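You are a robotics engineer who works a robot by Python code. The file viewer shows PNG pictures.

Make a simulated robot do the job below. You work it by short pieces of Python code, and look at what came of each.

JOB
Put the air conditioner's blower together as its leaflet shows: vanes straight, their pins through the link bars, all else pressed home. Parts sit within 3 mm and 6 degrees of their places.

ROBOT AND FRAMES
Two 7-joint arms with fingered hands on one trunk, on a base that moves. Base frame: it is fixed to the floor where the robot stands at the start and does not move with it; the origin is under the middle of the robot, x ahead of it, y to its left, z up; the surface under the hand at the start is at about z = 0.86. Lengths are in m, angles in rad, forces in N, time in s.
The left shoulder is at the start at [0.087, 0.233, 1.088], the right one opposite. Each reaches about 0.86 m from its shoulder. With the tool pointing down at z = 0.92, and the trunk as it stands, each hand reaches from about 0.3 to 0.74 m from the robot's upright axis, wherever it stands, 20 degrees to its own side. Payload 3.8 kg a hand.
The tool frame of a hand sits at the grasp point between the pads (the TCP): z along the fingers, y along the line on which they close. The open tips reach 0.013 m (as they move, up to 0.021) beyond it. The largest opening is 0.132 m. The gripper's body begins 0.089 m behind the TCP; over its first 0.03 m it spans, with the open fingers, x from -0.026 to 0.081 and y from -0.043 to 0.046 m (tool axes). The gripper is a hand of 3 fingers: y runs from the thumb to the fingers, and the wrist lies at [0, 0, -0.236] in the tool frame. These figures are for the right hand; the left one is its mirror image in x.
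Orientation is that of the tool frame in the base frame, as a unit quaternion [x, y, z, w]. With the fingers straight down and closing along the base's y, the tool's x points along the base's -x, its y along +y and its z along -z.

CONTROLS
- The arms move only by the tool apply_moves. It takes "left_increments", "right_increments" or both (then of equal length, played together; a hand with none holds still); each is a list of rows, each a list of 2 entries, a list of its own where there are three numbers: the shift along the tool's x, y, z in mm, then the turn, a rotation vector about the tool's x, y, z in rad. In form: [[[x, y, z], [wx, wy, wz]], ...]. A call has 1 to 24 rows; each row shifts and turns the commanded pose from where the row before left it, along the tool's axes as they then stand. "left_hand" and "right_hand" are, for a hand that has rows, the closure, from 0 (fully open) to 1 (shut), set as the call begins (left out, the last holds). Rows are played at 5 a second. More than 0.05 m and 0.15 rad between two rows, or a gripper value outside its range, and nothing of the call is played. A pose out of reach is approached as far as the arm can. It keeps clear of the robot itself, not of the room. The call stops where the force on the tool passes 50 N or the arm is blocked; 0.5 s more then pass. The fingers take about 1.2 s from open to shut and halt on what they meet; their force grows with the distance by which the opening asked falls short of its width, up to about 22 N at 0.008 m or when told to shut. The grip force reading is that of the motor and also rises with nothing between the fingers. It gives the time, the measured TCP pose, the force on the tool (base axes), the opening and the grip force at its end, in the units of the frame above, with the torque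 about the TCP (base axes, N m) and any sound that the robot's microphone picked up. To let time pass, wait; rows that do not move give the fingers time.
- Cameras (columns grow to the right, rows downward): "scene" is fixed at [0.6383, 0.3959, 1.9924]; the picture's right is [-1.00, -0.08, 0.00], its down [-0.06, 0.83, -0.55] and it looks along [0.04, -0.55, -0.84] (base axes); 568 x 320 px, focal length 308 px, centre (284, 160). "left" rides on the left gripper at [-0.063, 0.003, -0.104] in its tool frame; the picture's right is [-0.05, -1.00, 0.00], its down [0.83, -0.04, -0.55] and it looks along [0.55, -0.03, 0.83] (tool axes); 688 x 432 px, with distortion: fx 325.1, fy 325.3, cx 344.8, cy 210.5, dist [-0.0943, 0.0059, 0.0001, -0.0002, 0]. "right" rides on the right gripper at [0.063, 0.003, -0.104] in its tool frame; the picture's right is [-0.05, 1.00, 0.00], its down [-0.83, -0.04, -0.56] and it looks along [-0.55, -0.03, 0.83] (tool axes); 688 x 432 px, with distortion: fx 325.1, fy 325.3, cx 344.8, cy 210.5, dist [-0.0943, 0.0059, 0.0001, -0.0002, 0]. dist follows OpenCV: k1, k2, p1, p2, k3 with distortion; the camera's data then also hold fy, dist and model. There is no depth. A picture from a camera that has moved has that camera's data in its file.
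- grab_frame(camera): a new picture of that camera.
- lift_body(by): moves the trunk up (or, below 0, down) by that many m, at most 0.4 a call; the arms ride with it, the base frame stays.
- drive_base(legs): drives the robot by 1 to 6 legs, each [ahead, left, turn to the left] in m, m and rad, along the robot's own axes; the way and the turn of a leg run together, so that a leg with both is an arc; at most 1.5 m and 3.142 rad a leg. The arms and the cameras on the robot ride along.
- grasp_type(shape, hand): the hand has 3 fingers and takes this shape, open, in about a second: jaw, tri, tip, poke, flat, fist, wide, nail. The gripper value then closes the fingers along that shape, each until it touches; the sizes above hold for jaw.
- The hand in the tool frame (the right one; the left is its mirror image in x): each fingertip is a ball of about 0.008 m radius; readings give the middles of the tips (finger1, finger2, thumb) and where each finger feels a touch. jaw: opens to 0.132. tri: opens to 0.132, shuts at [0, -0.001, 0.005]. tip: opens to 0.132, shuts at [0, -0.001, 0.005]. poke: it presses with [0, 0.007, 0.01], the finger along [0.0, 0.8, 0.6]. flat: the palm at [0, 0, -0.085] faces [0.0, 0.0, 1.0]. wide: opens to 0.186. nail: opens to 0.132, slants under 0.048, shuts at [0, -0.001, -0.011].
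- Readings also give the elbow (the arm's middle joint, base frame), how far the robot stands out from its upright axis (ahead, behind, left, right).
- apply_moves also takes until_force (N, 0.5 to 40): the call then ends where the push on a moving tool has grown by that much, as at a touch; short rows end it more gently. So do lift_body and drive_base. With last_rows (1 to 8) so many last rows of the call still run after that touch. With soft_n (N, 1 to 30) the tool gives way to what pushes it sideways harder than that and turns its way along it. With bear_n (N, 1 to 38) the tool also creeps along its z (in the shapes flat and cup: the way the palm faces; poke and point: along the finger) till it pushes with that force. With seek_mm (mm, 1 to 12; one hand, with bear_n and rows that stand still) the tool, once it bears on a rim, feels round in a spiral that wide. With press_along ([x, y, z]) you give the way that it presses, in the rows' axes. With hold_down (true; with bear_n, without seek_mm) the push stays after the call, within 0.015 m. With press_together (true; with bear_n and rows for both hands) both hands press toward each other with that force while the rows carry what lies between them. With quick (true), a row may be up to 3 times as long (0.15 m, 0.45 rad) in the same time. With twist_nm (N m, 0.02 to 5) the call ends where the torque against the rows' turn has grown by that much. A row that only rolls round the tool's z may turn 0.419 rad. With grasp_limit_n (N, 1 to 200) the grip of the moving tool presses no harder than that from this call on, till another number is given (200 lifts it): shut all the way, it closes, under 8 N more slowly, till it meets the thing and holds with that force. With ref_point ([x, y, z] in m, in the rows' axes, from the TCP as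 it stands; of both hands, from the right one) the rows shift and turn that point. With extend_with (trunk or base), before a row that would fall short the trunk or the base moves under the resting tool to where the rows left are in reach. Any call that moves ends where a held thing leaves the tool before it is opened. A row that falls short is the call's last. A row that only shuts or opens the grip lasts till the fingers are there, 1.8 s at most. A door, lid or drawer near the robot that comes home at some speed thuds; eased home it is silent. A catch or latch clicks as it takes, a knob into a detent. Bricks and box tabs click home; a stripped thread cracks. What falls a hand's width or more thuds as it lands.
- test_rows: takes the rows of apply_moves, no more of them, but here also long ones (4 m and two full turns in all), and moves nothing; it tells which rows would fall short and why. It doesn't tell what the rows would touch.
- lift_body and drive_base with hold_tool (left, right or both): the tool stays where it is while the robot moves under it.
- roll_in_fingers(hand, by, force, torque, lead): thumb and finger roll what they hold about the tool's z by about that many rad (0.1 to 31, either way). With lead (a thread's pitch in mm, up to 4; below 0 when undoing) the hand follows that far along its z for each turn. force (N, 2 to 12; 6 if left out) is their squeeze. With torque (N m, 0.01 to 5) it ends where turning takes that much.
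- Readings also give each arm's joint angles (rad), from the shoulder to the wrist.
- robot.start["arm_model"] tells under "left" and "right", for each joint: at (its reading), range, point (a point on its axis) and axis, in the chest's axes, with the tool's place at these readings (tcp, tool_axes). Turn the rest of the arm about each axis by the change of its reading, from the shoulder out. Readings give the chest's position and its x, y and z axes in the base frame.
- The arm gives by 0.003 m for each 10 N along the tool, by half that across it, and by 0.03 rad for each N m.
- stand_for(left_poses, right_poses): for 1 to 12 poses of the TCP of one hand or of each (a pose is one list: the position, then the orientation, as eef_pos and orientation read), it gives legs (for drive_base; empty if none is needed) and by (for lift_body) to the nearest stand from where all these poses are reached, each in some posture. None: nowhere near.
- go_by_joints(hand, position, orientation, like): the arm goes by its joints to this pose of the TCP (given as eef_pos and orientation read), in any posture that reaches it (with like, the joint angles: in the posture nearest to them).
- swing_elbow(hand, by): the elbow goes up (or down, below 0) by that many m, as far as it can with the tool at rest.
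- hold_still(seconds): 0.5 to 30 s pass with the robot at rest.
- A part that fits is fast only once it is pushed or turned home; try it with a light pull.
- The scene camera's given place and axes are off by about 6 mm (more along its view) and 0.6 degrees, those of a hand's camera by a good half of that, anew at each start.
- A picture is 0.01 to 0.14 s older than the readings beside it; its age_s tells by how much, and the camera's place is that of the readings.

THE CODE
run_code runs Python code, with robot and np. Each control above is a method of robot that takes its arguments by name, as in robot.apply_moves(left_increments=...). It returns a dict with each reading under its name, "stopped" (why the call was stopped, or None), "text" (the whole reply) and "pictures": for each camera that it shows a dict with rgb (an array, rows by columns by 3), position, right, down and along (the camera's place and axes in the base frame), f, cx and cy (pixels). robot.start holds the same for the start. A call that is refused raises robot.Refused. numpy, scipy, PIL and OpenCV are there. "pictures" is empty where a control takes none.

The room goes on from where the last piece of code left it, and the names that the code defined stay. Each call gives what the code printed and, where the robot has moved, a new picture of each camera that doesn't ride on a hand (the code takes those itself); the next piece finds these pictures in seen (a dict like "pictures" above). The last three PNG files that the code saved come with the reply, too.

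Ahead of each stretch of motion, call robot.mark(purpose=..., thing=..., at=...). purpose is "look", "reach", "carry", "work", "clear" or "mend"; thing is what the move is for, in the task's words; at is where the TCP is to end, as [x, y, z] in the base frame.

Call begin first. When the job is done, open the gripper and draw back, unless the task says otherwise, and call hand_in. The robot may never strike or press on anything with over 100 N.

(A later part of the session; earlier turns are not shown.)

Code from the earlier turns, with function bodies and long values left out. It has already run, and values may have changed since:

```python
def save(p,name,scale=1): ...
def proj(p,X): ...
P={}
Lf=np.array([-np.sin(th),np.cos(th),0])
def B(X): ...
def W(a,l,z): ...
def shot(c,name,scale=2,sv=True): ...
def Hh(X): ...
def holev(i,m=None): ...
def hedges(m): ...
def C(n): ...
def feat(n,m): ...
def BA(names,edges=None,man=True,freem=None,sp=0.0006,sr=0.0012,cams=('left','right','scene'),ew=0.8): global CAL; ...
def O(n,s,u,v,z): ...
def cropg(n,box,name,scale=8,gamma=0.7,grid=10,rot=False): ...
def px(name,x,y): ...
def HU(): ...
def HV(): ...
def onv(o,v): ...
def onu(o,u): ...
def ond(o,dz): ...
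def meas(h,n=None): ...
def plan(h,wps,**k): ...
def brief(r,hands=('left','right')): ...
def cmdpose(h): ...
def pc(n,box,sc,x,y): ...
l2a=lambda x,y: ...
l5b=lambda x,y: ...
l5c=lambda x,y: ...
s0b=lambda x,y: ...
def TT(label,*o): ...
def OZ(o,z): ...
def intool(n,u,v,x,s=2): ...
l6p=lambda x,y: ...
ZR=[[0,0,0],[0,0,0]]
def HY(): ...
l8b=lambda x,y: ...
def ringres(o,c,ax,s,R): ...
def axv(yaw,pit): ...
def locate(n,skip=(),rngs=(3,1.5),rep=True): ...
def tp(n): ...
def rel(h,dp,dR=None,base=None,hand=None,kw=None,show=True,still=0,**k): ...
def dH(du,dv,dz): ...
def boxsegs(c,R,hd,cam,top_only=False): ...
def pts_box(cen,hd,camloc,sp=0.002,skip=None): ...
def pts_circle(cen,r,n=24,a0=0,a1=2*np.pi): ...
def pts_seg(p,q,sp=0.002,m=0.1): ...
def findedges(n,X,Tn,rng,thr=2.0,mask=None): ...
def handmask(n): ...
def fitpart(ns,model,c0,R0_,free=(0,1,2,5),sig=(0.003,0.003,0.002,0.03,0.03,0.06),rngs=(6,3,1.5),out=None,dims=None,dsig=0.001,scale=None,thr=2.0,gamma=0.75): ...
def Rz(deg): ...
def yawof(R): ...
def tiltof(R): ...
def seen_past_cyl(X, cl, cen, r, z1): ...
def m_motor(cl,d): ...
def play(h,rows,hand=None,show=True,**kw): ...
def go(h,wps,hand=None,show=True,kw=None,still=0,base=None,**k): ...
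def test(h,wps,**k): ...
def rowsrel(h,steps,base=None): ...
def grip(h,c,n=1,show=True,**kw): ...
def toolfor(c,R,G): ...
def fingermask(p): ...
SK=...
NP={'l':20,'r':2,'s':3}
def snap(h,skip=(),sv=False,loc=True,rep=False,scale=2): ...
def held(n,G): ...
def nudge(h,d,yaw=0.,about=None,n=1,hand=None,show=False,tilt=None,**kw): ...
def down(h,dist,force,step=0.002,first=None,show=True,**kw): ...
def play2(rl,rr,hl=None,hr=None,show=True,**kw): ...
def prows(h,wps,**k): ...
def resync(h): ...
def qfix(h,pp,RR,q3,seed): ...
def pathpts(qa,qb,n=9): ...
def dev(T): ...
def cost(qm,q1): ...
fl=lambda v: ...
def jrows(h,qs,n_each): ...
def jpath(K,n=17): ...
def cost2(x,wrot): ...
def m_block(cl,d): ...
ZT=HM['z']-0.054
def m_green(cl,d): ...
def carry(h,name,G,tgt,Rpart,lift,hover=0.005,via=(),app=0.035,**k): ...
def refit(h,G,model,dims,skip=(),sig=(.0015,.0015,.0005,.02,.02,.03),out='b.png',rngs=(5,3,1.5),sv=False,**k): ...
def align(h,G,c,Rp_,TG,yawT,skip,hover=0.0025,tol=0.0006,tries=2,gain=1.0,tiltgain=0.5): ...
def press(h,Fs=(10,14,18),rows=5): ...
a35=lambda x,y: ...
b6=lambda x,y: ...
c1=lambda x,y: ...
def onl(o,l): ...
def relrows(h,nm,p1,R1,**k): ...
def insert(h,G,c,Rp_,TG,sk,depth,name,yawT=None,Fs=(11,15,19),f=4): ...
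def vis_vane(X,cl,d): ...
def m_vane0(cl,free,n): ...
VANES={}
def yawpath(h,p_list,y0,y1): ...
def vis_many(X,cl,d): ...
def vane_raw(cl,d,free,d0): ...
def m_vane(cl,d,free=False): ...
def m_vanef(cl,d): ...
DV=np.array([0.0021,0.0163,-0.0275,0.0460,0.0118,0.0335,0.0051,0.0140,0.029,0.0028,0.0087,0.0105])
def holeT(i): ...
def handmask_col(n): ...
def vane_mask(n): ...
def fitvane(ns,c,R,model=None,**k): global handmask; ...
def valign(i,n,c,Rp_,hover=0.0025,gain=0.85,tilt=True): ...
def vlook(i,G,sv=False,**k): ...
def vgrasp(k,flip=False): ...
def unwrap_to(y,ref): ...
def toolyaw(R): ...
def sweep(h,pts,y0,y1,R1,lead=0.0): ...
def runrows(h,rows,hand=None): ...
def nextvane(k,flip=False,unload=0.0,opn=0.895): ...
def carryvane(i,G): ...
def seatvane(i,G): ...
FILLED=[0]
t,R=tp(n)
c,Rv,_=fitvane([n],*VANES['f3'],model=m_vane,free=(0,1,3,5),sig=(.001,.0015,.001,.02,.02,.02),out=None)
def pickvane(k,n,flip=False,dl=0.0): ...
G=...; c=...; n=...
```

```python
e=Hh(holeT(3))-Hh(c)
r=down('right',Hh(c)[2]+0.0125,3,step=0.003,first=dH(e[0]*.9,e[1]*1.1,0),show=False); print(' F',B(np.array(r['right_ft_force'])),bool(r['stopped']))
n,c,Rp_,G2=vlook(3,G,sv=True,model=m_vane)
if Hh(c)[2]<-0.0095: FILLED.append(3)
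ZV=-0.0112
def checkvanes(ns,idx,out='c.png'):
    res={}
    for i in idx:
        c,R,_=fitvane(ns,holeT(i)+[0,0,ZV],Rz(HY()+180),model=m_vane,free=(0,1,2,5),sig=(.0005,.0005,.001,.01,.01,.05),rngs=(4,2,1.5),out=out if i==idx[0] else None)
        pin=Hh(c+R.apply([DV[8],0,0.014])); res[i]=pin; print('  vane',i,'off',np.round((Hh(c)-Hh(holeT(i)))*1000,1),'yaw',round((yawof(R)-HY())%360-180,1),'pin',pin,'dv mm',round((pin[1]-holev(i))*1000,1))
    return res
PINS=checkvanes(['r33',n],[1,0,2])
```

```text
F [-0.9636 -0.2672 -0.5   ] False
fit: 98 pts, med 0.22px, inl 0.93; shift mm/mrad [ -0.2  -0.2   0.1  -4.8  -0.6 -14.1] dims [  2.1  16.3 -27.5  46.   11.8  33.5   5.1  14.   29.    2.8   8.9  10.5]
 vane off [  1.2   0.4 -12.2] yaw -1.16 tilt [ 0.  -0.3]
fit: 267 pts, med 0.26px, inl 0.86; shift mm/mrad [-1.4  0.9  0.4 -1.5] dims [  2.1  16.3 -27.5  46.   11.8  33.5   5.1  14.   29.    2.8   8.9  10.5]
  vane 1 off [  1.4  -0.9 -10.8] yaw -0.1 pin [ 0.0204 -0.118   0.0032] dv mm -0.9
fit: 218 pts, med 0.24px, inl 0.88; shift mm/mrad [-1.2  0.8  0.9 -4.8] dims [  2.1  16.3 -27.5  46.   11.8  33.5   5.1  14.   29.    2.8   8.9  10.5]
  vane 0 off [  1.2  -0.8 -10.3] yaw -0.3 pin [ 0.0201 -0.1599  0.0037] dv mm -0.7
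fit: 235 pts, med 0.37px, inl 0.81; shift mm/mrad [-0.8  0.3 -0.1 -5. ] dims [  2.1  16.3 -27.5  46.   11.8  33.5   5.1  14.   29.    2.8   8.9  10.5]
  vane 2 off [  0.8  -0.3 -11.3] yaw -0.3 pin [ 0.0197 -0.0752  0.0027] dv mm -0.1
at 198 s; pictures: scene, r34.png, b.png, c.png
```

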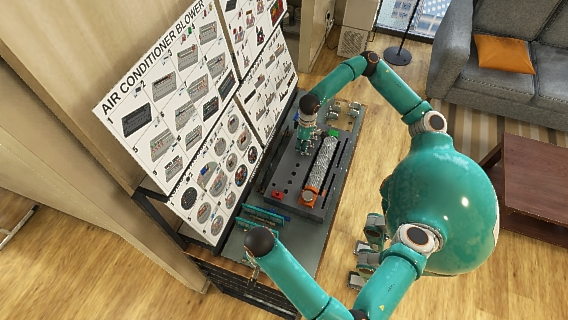

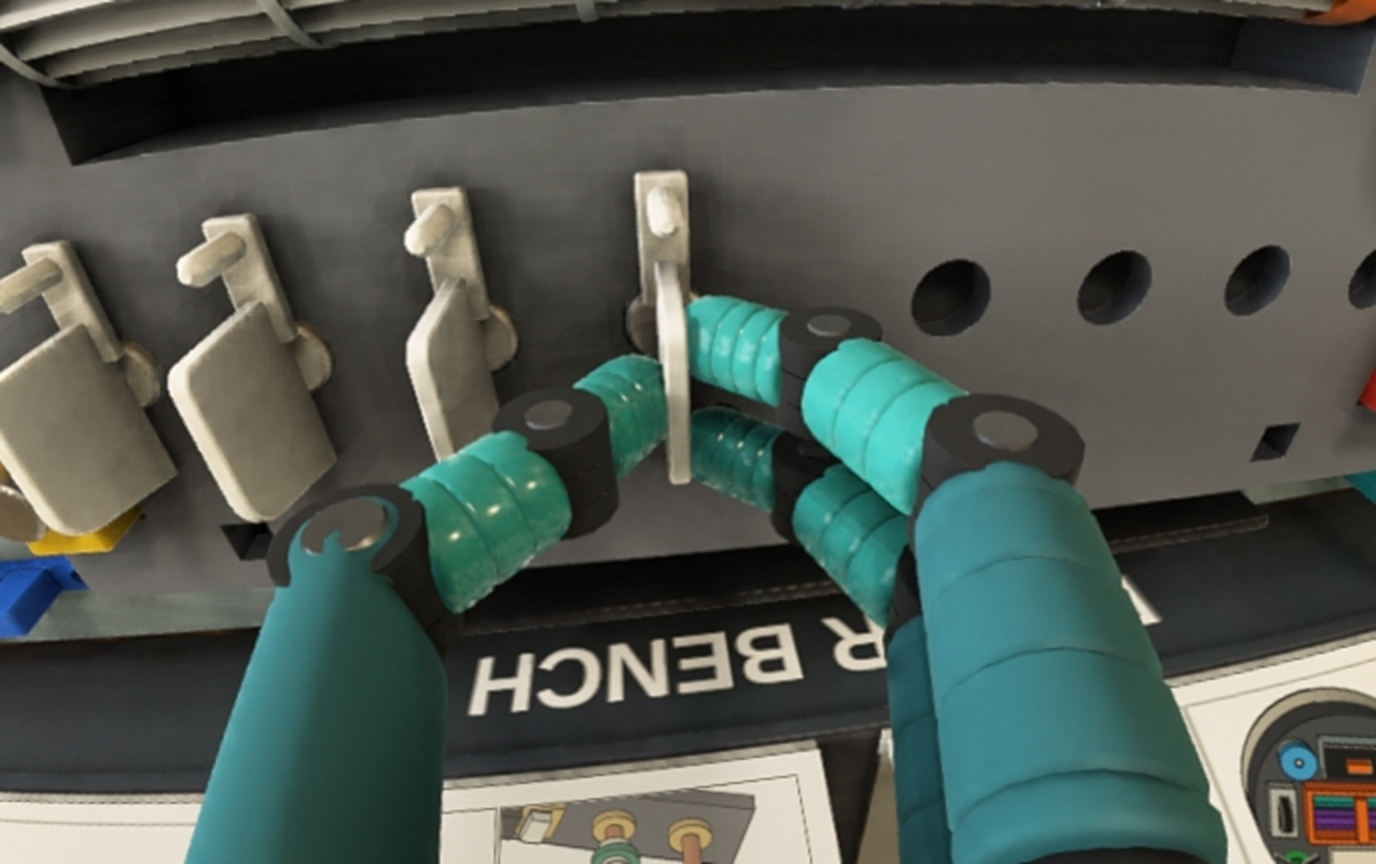

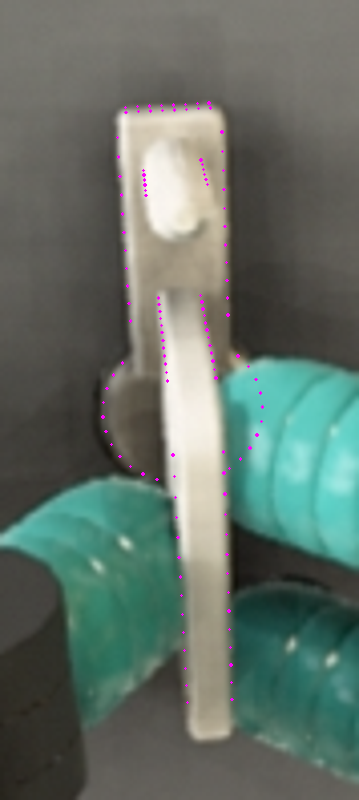

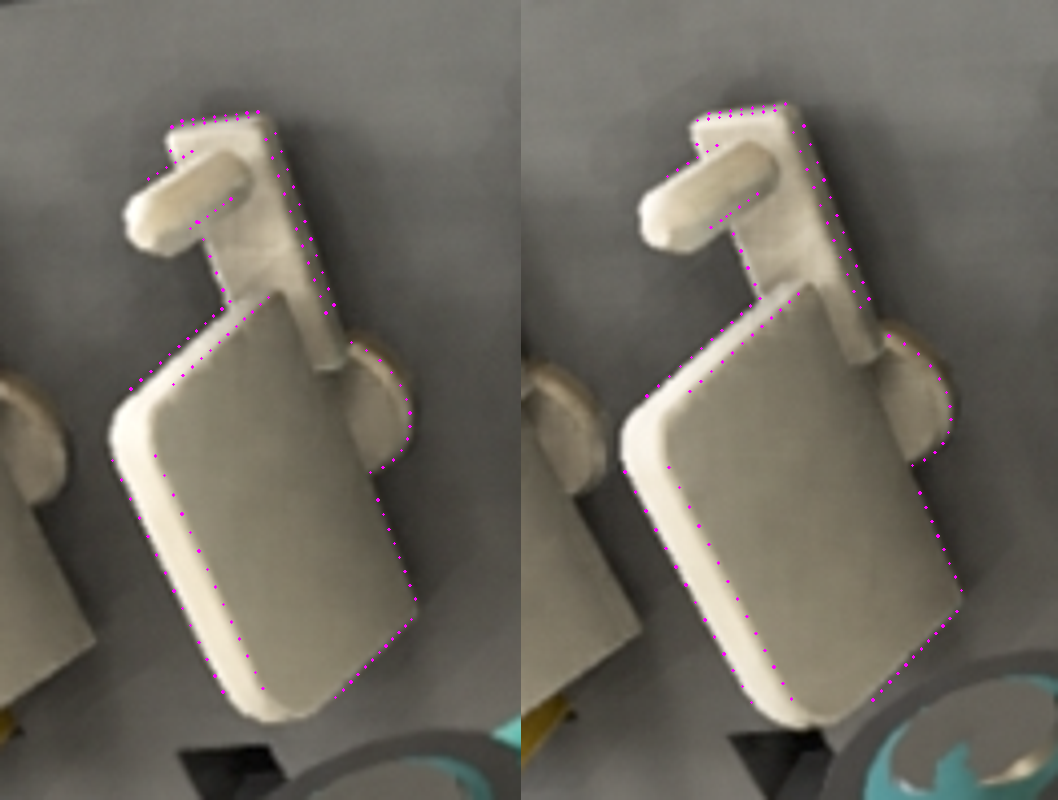

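```python
_hedges0=hedges
def hedges(m):
    U,N,G=_hedges0(m); G=G.astype('<U8'); w=G=='well'
    G[w&(N[:,0]>0.5)]='wellF'; G[w&(N[:,0]<-0.5)]='wellN'; G[w&(N[:,1]>0.5)]='wellL'; G[w&(N[:,1]<-0.5)]='wellR'
    return U,N,G
WELL=('wellF','wellN','wellL','wellR')
for k in SK: SK[k]=tuple(x for x in SK[k] if x!='well')+(WELL if 'well' in SK[k] else ())
SKV=('wellN','wellL','wellR','mot','grn','blk-1','blk1')
for nm in ('r33','r34'): locate(nm,skip=SKV+('h0','h1','h2','h3'))
PINS=checkvanes(['r33','r34'],[1,0,2],out=None)
DL=np.array([0.070,0.006,0.006,0.010,0.030,0.0035,0.021])
def link_raw(cl,d,d0,ontable):
    hl,hw,t,kl,kz,rh,p=d; ps=[]
    def seg(p,q,n,m=0.05):
        p,q=np.array(p,float),np.array(q,float); return [np.r_[p+(q-p)*t,(q-p)/np.linalg.norm(q-p)] for t in np.linspace(m,1-m,n)]
    for s in (-1,1):
        for e in (-1,1): ps+=seg([e*kl,s*hw,t],[e*hl,s*hw,t],24)
        ps+=seg([s*hl,-hw,t],[s*hl,hw,t],8,0.15)+seg([-kl,s*hw,kz],[kl,s*hw,kz],8,0.15)+seg([s*kl,-hw,kz],[s*kl,hw,kz],6,0.2)
        if s*cl[1]>0.02: ps+=seg([-hl,s*hw,0],[hl,s*hw,0],40)
        if s*cl[0]>0.09: ps+=seg([s*hl,-hw,0],[s*hl,hw,0],6,0.15)
    for x in (-3,-1,1,3): ps+=pts_circle([x*p,0,t],rh,14)
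    return np.array(ps)
def m_link(cl,d):
    X=link_raw(cl,DL,DL,0)[:,:3]; v=cl-X; v/=np.linalg.norm(v,axis=1)[:,None]; Q=X[:,None,:]+v[:,None,:]*np.linspace(0.0015,0.06,60)[None,:,None]
    occ=((np.abs(Q[...,0])<DL[3]+0.0004)&(np.abs(Q[...,1])<DL[1]+0.0004)&(Q[...,2]<DL[4])&(Q[...,2]>DL[2])).any(1)
    return link_raw(cl,d,DL,0)[~occ]
c2,R2,dl=fitpart(['l2','l5','r10','r13'],m_link,W(0.706,0.1235,ZT),Rz(-0.3),free=(0,1,5),dims=DL,dsig=0.0007,rngs=(3,1.5),out='a.png',gamma=0.6); print(B(c2),yawof(R2))
c1_,R1_,dl1=fitpart(['r0','r2','l2'],m_link,W(0.772,-0.419,ZT),Rz(89.6),free=(0,1,5),dims=dl,dsig=0.0002,rngs=(3,1.5),out='b.png',gamma=0.7); print(B(c1_),yawof(R1_))
```

```text
r33 edges 132 med 0.18 corr vs mean reading mm [-1.7 -0.2 -0.5] mrad [ 0.2  0.4 -0.8]
r34 edges 127 med 0.19 corr vs mean reading mm [-0.4 -0.4 -0.4] mrad [-0.2  0.1 -1. ]
fit: 268 pts, med 0.26px, inl 0.93; shift mm/mrad [-1.1  1.   0.4 -2.8] dims [  2.1  16.3 -27.5  46.   11.8  33.5   5.1  14.   29.    2.8   8.9  10.5]
  vane 1 off [  1.1  -1.  -10.8] yaw -0.2 pin [ 0.0201 -0.1181  0.0032] dv mm -0.9
fit: 253 pts, med 0.26px, inl 0.86; shift mm/mrad [-1.1  1.1  0.7 -9.4] dims [  2.1  16.3 -27.5  46.   11.8  33.5   5.1  14.   29.    2.8   8.9  10.5]
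  vane 0 off [  1.1  -1.1 -10.5] yaw -0.5 pin [ 0.02   -0.16    0.0035] dv mm -0.8
fit: 235 pts, med 0.37px, inl 0.85; shift mm/mrad [-0.5  0.4 -0.1 -6.7] dims [  2.1  16.3 -27.5  46.   11.8  33.5   5.1  14.   29.    2.8   8.9  10.5]
  vane 2 off [  0.5  -0.4 -11.3] yaw -0.4 pin [ 0.0194 -0.0752  0.0027] dv mm -0.2
fit: 790 pts, med 0.19px, inl 0.94; shift mm/mrad [-0.7 -0.2  0.2] dims [72.1  7.   5.8 10.1 29.5  3.5 21.1]
[0.7053 0.1233 0.8714] -0.2899101686418443
fit: 639 pts, med 0.12px, inl 0.94; shift mm/mrad [ 0.9 -1.1 -1.4] dims [72.   7.1  5.8 10.1 29.7  3.1 21.1]
[ 0.7731 -0.4181  0.8714] 89.51818598507316
at 198 s; pictures: a.png, b.png
```

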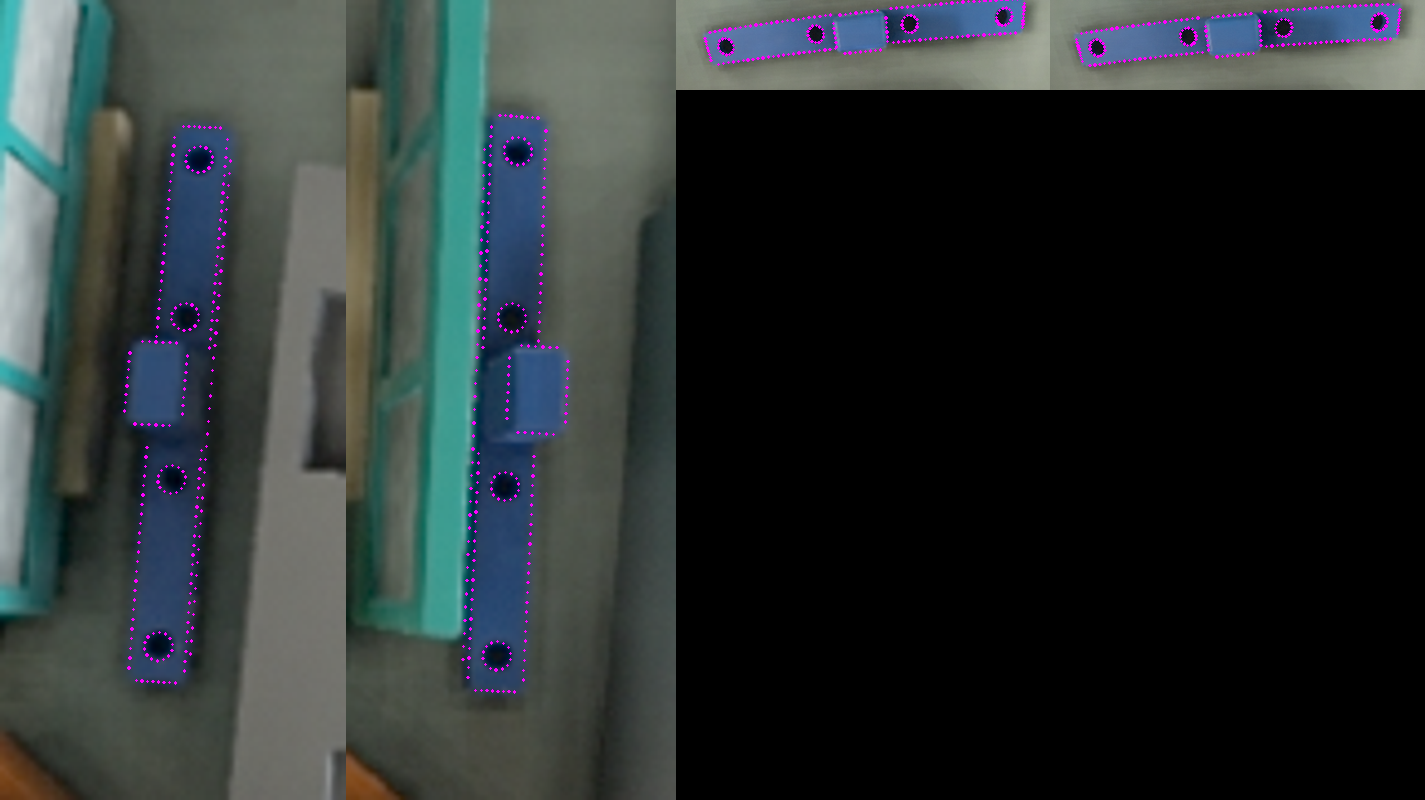

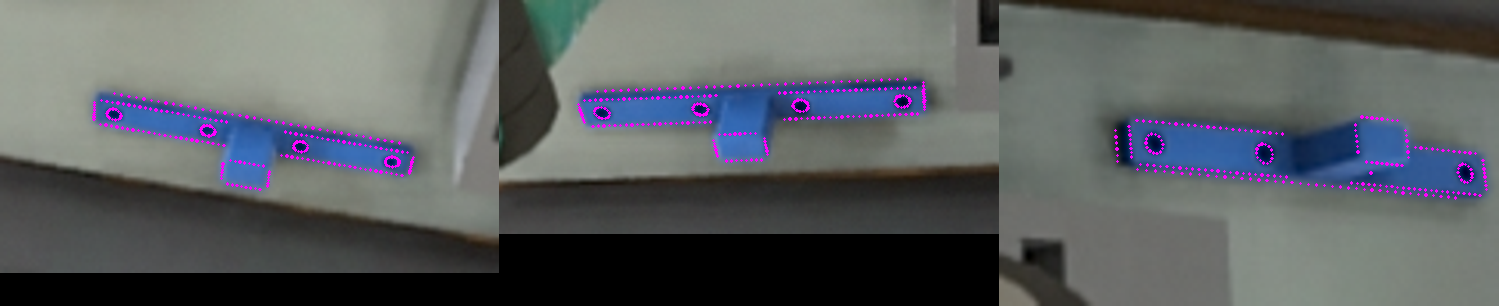

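```python
import inspect
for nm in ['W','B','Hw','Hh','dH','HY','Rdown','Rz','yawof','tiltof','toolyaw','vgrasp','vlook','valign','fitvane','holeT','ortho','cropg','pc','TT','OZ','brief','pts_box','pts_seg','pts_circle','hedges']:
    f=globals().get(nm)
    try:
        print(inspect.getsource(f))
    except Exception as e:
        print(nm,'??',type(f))
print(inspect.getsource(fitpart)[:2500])
print(SKV,FILLED,DL,dl,B(c1_),yawof(R1_),B(c2),yawof(R2),DV,ZV)
shot('scene','s_now',scale=2); shot('right','r_now',scale=2)
```

```text
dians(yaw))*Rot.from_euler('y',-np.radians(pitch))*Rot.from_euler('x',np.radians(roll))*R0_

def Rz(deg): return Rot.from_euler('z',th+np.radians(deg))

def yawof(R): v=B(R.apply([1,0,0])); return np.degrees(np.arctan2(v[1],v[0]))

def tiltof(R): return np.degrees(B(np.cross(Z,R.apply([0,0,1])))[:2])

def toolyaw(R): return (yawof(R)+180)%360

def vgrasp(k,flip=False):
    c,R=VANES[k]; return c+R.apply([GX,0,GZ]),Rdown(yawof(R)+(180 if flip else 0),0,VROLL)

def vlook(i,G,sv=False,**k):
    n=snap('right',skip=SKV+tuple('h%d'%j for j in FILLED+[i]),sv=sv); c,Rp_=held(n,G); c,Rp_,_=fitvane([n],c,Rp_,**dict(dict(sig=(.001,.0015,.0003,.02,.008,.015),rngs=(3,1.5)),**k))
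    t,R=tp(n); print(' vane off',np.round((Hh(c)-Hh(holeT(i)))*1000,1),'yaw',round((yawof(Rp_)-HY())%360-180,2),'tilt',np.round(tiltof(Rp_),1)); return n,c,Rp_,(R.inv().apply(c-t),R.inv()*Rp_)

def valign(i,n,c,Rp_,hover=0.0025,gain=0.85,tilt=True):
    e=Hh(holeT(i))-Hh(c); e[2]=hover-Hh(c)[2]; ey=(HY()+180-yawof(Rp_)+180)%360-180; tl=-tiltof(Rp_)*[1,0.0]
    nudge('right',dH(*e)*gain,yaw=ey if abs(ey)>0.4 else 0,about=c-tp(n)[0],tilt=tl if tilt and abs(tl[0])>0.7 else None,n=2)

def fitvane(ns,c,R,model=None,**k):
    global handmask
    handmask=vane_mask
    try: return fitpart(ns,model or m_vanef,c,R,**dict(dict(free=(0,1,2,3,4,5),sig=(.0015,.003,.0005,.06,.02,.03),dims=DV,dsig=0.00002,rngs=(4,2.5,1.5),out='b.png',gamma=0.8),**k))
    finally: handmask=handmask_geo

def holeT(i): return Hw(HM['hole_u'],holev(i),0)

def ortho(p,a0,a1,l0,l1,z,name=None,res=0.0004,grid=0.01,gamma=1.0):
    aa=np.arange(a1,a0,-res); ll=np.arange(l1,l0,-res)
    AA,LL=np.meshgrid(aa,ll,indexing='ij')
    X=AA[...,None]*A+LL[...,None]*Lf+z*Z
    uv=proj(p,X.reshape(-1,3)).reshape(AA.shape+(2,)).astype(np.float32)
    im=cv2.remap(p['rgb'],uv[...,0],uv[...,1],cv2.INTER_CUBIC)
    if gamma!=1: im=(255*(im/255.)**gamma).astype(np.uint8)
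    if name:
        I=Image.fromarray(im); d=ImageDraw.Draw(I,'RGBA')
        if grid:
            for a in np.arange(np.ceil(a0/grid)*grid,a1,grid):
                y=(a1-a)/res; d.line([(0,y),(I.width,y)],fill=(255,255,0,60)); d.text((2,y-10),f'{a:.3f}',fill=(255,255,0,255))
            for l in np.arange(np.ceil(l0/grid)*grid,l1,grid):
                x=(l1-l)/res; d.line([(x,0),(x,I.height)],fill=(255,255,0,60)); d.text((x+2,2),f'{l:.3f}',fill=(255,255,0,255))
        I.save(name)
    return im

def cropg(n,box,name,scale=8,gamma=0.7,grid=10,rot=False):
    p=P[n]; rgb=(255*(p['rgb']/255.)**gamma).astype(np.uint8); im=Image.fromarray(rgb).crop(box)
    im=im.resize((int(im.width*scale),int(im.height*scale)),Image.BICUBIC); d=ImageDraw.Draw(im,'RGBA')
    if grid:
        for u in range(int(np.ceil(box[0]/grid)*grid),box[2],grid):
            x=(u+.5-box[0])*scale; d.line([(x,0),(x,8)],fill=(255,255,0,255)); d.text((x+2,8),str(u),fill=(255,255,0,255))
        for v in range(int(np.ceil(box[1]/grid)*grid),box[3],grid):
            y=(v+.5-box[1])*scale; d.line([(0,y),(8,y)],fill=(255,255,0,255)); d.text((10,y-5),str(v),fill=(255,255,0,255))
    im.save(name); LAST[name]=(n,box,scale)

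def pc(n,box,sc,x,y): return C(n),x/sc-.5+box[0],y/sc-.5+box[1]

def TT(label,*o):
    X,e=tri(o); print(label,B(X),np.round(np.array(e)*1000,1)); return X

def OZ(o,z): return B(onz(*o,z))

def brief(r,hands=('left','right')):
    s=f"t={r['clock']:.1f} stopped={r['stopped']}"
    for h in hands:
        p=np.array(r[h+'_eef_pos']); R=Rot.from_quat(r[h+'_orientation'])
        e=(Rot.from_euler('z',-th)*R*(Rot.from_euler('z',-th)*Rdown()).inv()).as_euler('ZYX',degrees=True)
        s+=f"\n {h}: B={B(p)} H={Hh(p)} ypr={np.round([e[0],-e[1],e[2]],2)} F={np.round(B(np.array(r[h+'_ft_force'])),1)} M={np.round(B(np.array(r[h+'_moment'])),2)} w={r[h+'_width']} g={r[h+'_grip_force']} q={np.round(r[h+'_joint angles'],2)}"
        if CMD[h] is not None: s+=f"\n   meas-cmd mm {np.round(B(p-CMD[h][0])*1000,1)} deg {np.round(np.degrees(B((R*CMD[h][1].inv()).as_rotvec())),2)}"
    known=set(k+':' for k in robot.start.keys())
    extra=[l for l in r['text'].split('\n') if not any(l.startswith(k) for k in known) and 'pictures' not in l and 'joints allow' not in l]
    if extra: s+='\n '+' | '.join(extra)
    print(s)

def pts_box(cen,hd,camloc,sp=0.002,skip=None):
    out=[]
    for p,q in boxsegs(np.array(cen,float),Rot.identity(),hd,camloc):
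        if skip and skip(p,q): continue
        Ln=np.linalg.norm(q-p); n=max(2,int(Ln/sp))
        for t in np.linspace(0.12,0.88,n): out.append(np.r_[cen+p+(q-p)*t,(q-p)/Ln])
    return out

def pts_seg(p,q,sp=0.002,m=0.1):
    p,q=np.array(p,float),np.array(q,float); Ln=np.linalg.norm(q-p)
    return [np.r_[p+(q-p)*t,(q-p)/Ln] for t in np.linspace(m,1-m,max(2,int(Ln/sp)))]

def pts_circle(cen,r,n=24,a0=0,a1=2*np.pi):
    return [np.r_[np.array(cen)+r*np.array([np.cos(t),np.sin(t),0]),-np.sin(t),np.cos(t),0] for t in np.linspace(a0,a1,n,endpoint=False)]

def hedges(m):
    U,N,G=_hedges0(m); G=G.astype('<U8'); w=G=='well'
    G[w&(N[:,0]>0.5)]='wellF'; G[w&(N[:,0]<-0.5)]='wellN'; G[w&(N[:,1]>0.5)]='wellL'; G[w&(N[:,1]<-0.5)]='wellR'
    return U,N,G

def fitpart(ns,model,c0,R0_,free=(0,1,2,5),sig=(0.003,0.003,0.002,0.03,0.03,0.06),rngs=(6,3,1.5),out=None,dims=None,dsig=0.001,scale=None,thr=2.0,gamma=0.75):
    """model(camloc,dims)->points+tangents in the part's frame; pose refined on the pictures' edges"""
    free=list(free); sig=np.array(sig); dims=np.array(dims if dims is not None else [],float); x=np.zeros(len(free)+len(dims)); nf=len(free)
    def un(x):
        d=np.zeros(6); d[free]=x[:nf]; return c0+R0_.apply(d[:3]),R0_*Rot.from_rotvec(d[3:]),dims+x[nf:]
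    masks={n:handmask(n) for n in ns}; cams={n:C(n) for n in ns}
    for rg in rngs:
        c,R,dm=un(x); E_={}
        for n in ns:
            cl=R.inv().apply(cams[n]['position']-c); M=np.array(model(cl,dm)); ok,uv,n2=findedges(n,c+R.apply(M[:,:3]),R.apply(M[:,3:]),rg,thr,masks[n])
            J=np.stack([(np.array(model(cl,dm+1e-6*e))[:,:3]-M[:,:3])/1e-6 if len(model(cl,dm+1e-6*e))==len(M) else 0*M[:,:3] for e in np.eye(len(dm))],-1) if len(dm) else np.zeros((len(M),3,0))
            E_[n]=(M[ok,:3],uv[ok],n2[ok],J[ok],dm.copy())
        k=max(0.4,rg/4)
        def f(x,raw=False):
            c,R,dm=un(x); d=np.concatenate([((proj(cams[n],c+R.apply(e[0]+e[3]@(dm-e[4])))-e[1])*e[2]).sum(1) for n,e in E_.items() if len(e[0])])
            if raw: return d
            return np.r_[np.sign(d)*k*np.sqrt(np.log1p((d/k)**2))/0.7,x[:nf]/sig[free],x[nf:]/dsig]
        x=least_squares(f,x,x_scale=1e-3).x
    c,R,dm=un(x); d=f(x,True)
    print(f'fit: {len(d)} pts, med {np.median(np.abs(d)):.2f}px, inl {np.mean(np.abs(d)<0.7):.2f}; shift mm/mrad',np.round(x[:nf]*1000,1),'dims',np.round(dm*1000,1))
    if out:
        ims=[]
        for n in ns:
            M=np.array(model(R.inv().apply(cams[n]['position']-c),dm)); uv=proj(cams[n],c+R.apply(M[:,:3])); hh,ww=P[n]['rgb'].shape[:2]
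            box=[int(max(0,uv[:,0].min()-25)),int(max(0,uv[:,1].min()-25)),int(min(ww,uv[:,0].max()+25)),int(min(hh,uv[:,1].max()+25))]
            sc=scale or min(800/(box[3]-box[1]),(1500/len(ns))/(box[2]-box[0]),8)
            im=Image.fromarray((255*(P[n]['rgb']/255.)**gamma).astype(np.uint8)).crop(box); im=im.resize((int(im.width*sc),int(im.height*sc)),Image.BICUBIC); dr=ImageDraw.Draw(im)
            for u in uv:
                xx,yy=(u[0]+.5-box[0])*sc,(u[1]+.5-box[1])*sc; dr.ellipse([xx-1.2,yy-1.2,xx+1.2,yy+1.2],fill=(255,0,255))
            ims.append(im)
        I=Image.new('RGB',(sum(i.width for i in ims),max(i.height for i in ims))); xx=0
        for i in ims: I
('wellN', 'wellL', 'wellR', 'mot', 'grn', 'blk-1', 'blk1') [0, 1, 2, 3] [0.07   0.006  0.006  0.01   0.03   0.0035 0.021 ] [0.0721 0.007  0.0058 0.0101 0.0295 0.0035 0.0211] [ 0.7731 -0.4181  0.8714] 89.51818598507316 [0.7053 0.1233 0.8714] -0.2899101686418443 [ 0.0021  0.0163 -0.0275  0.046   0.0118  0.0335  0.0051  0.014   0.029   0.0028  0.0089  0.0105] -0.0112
at 198 s; pictures: s_now.png, r_now.png
```

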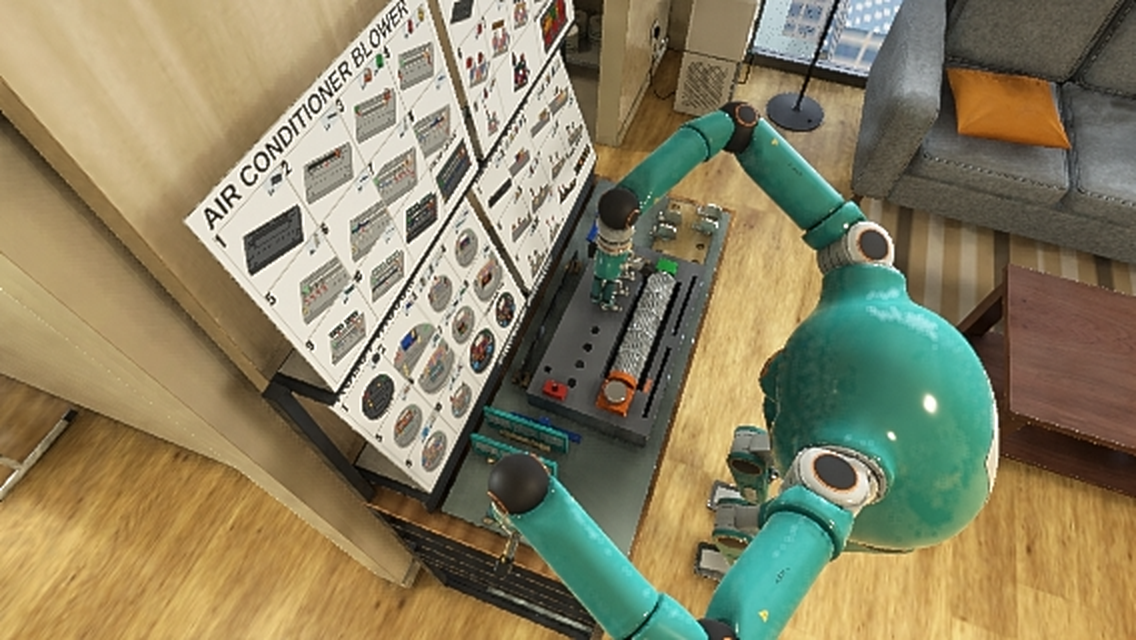

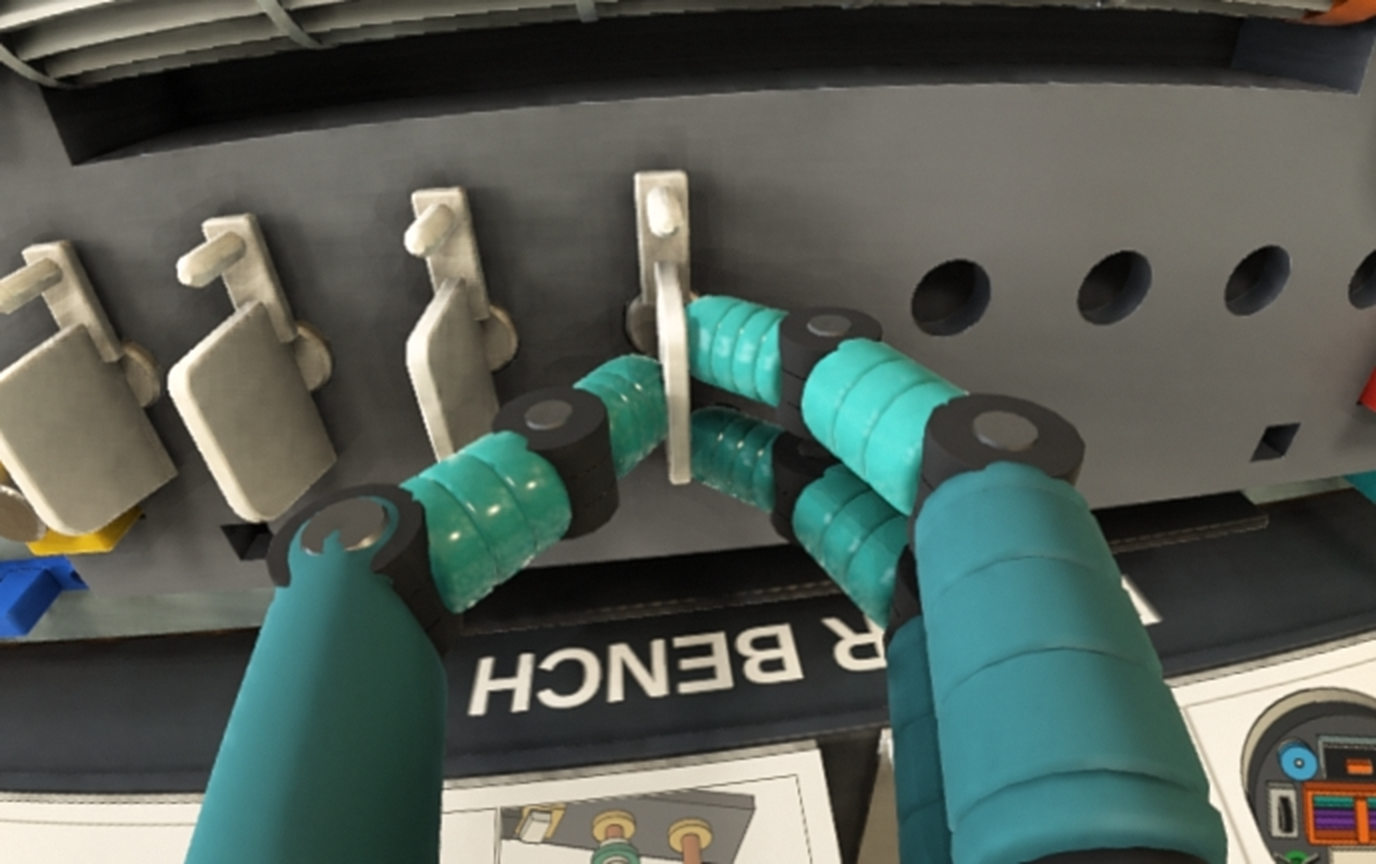

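```python
import os
print(sorted(os.listdir('.'))[:200], os.getcwd())
for n in P:
    if P[n].get('cam') in ('left','right'):
        try:
            cam=C(n); uv=proj(cam,np.array([c1_]))[0]; d=(c1_-cam['position'])@np.array(cam['along'])
            if d>0 and 30<uv[0]<660 and 20<uv[1]<410: print(n,np.round(uv),round(d,3),end=' | ')
        except Exception as e: pass
print()
```

```text
['.link', '.mark', '.new', '.shown', 'a.png', 'b.png', 'c.png', 'l1.png', 'l10.png', 'l11.png', 'l12.png', 'l14.png', 'l15.png', 'l16.png', 'l17.png', 'l19.png', 'l2.png', 'l21.png', 'l23.png', 'l24.png', 'l25.png', 'l27.png', 'l3.png', 'l31.png', 'l32.png', 'l34.png', 'l35.png', 'l38.png', 'l39.png', 'l4.png', 'l42.png', 'l45.png', 'l5.png', 'l6.png', 'l7.png', 'l8.png', 'l9.png', 'left0.png', 'now.json', 'pics', 'printed.txt', 'r1.png', 'r10.png', 'r13.png', 'r14.png', 'r16.png', 'r18.png', 'r2.png', 'r25.png', 'r3.png', 'r30.png', 'r33.png', 'r34.png', 'r5.png', 'r6.png', 'r7.png', 'r_now.png', 'right0.png', 's_now.png', 'scene0.png'] /workdir/runs/start0
r0 [278. 251.] 0.522 | r1 [482. 229.] 0.501 | l2 [644. 181.] 0.432 | l8 [501. 364.] 0.361 | l9 [508. 391.] 0.339 | l10 [515. 406.] 0.322 | l11 [516. 408.] 0.321 | l12 [515. 405.] 0.324 | l13 [514. 403.] 0.327 | l14 [513. 401.] 0.327 | l15 [512. 399.] 0.328 | r2 [279. 249.] 0.418 | l35 [573. 292.] 0.251 | l36 [578. 292.] 0.25 | l37 [583. 297.] 0.245 | l38 [586. 299.] 0.241 | r33 [ 36. 273.] 0.252 | 
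at 198 s; pictures: none, as the robot has not moved
```

View /workdir/runs/start0/r2.png

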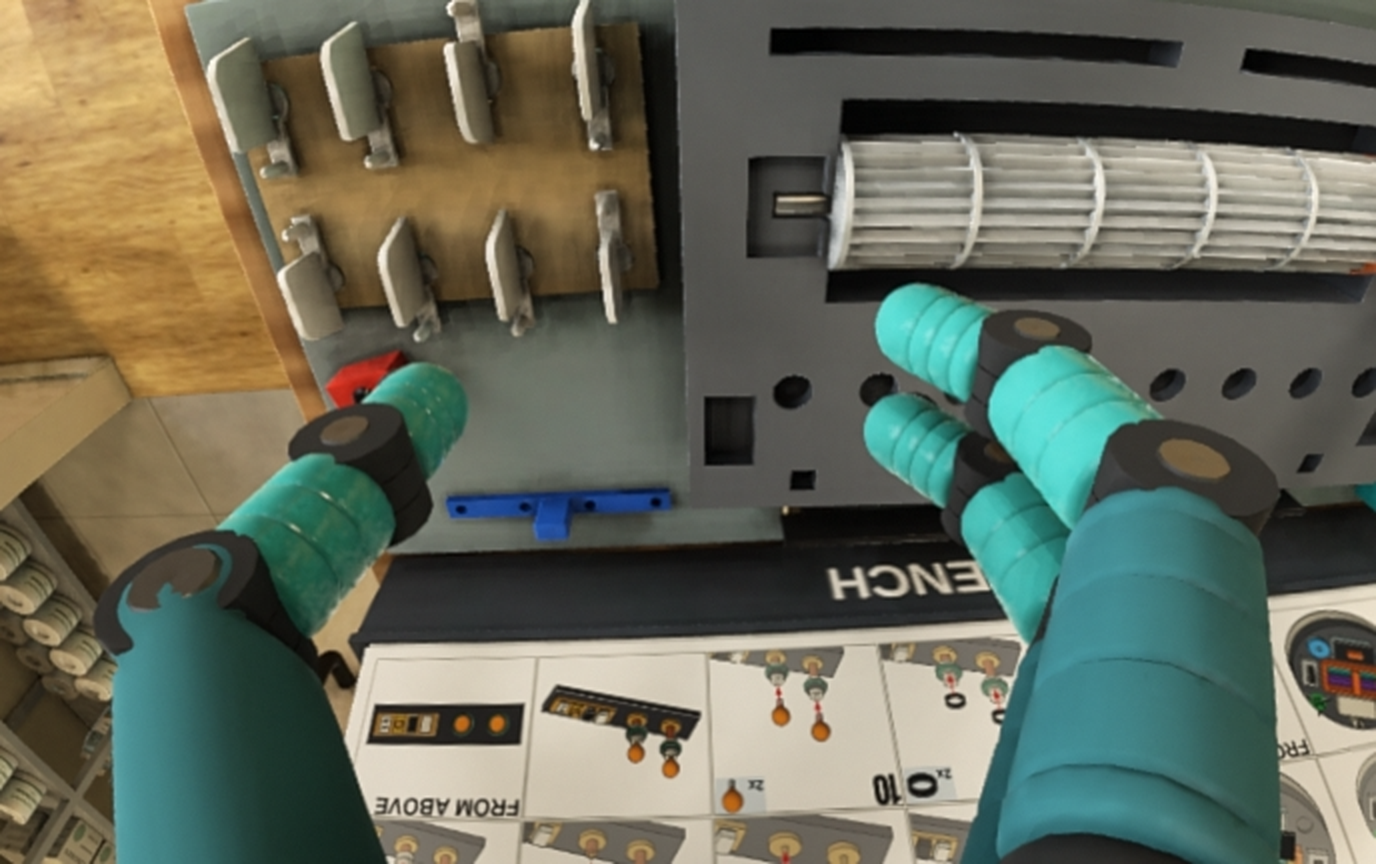

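View /workdir/runs/start0/l2.png

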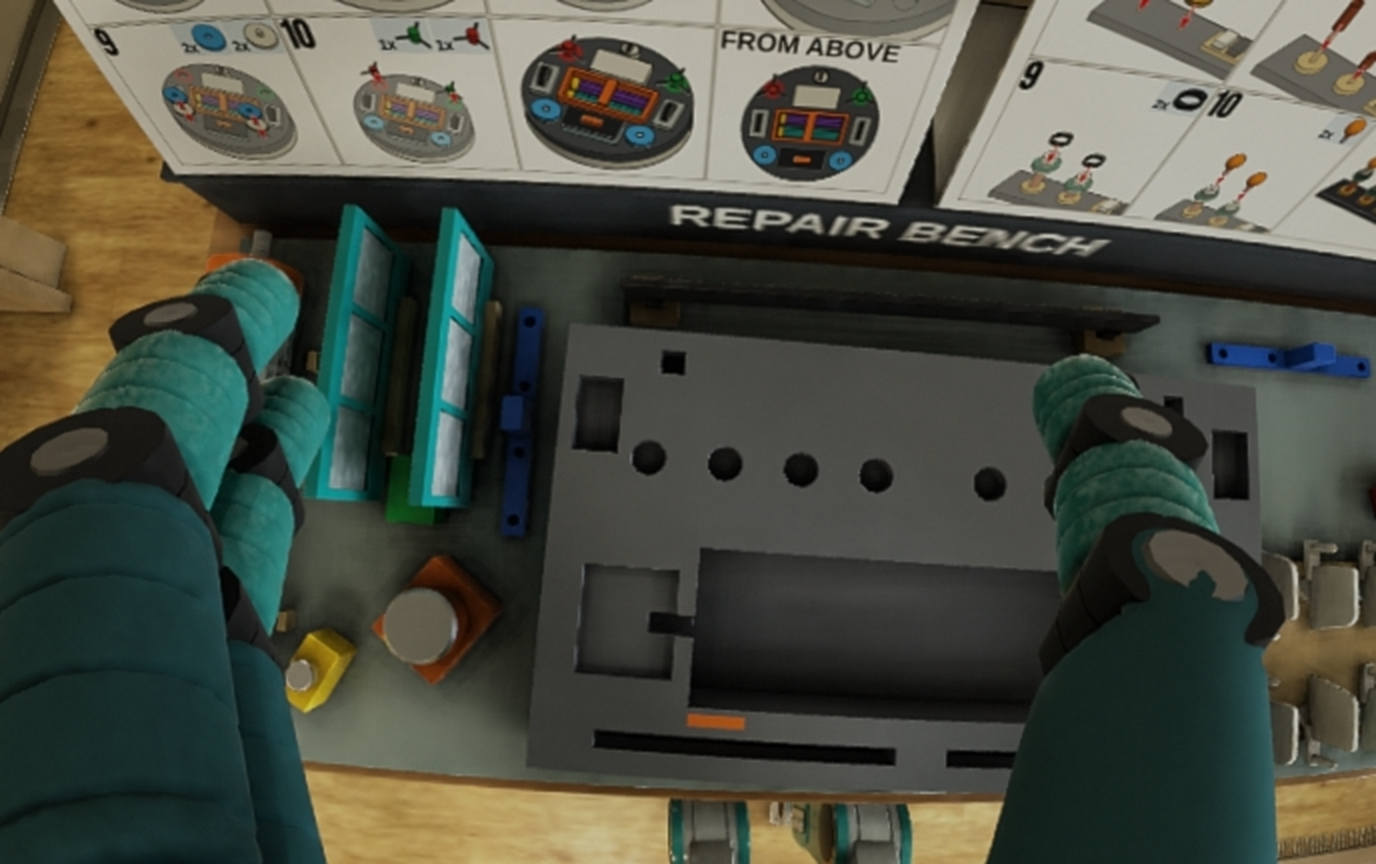

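View /workdir/runs/start0/l1.png

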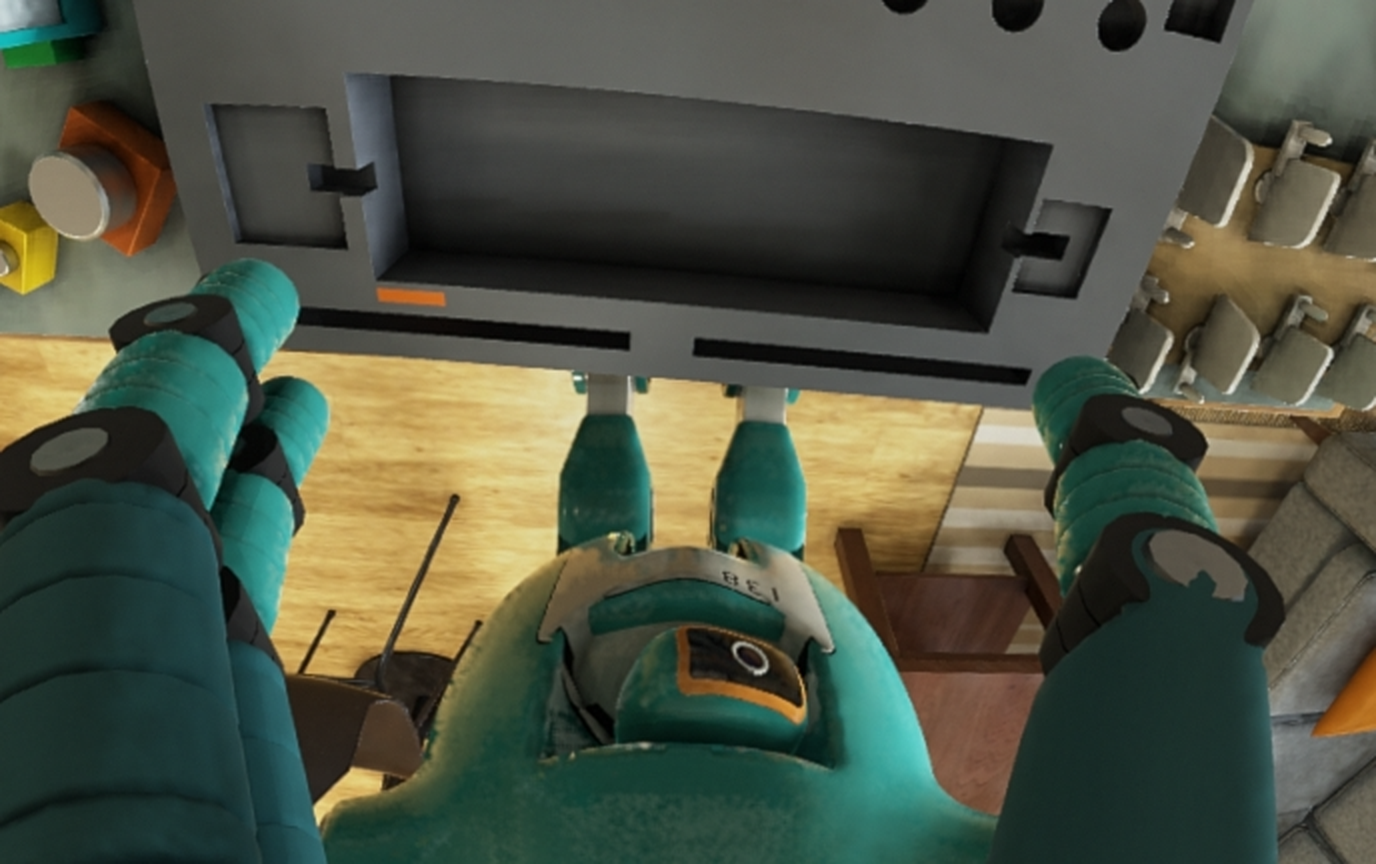

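```python
DL=np.array(dl).copy()
for n in ['r0','r1','r33']:
    save(P[n],'v_'+n+'.png',2)
print([ (n,np.round(B(C(n)['position']),3)) for n in ['r0','r1','r2','r33','l2']])
```

```text
[('r0', array([ 0.416, -0.388,  1.271])), ('r1', array([ 0.462, -0.62 ,  1.272])), ('r2', array([ 0.507, -0.319,  1.193])), ('r33', array([ 0.61 , -0.153,  1.074])), ('l2', array([0.65 , 0.027, 1.28 ]))]
at 198 s; pictures: v_r0.png, v_r1.png, v_r33.png
```

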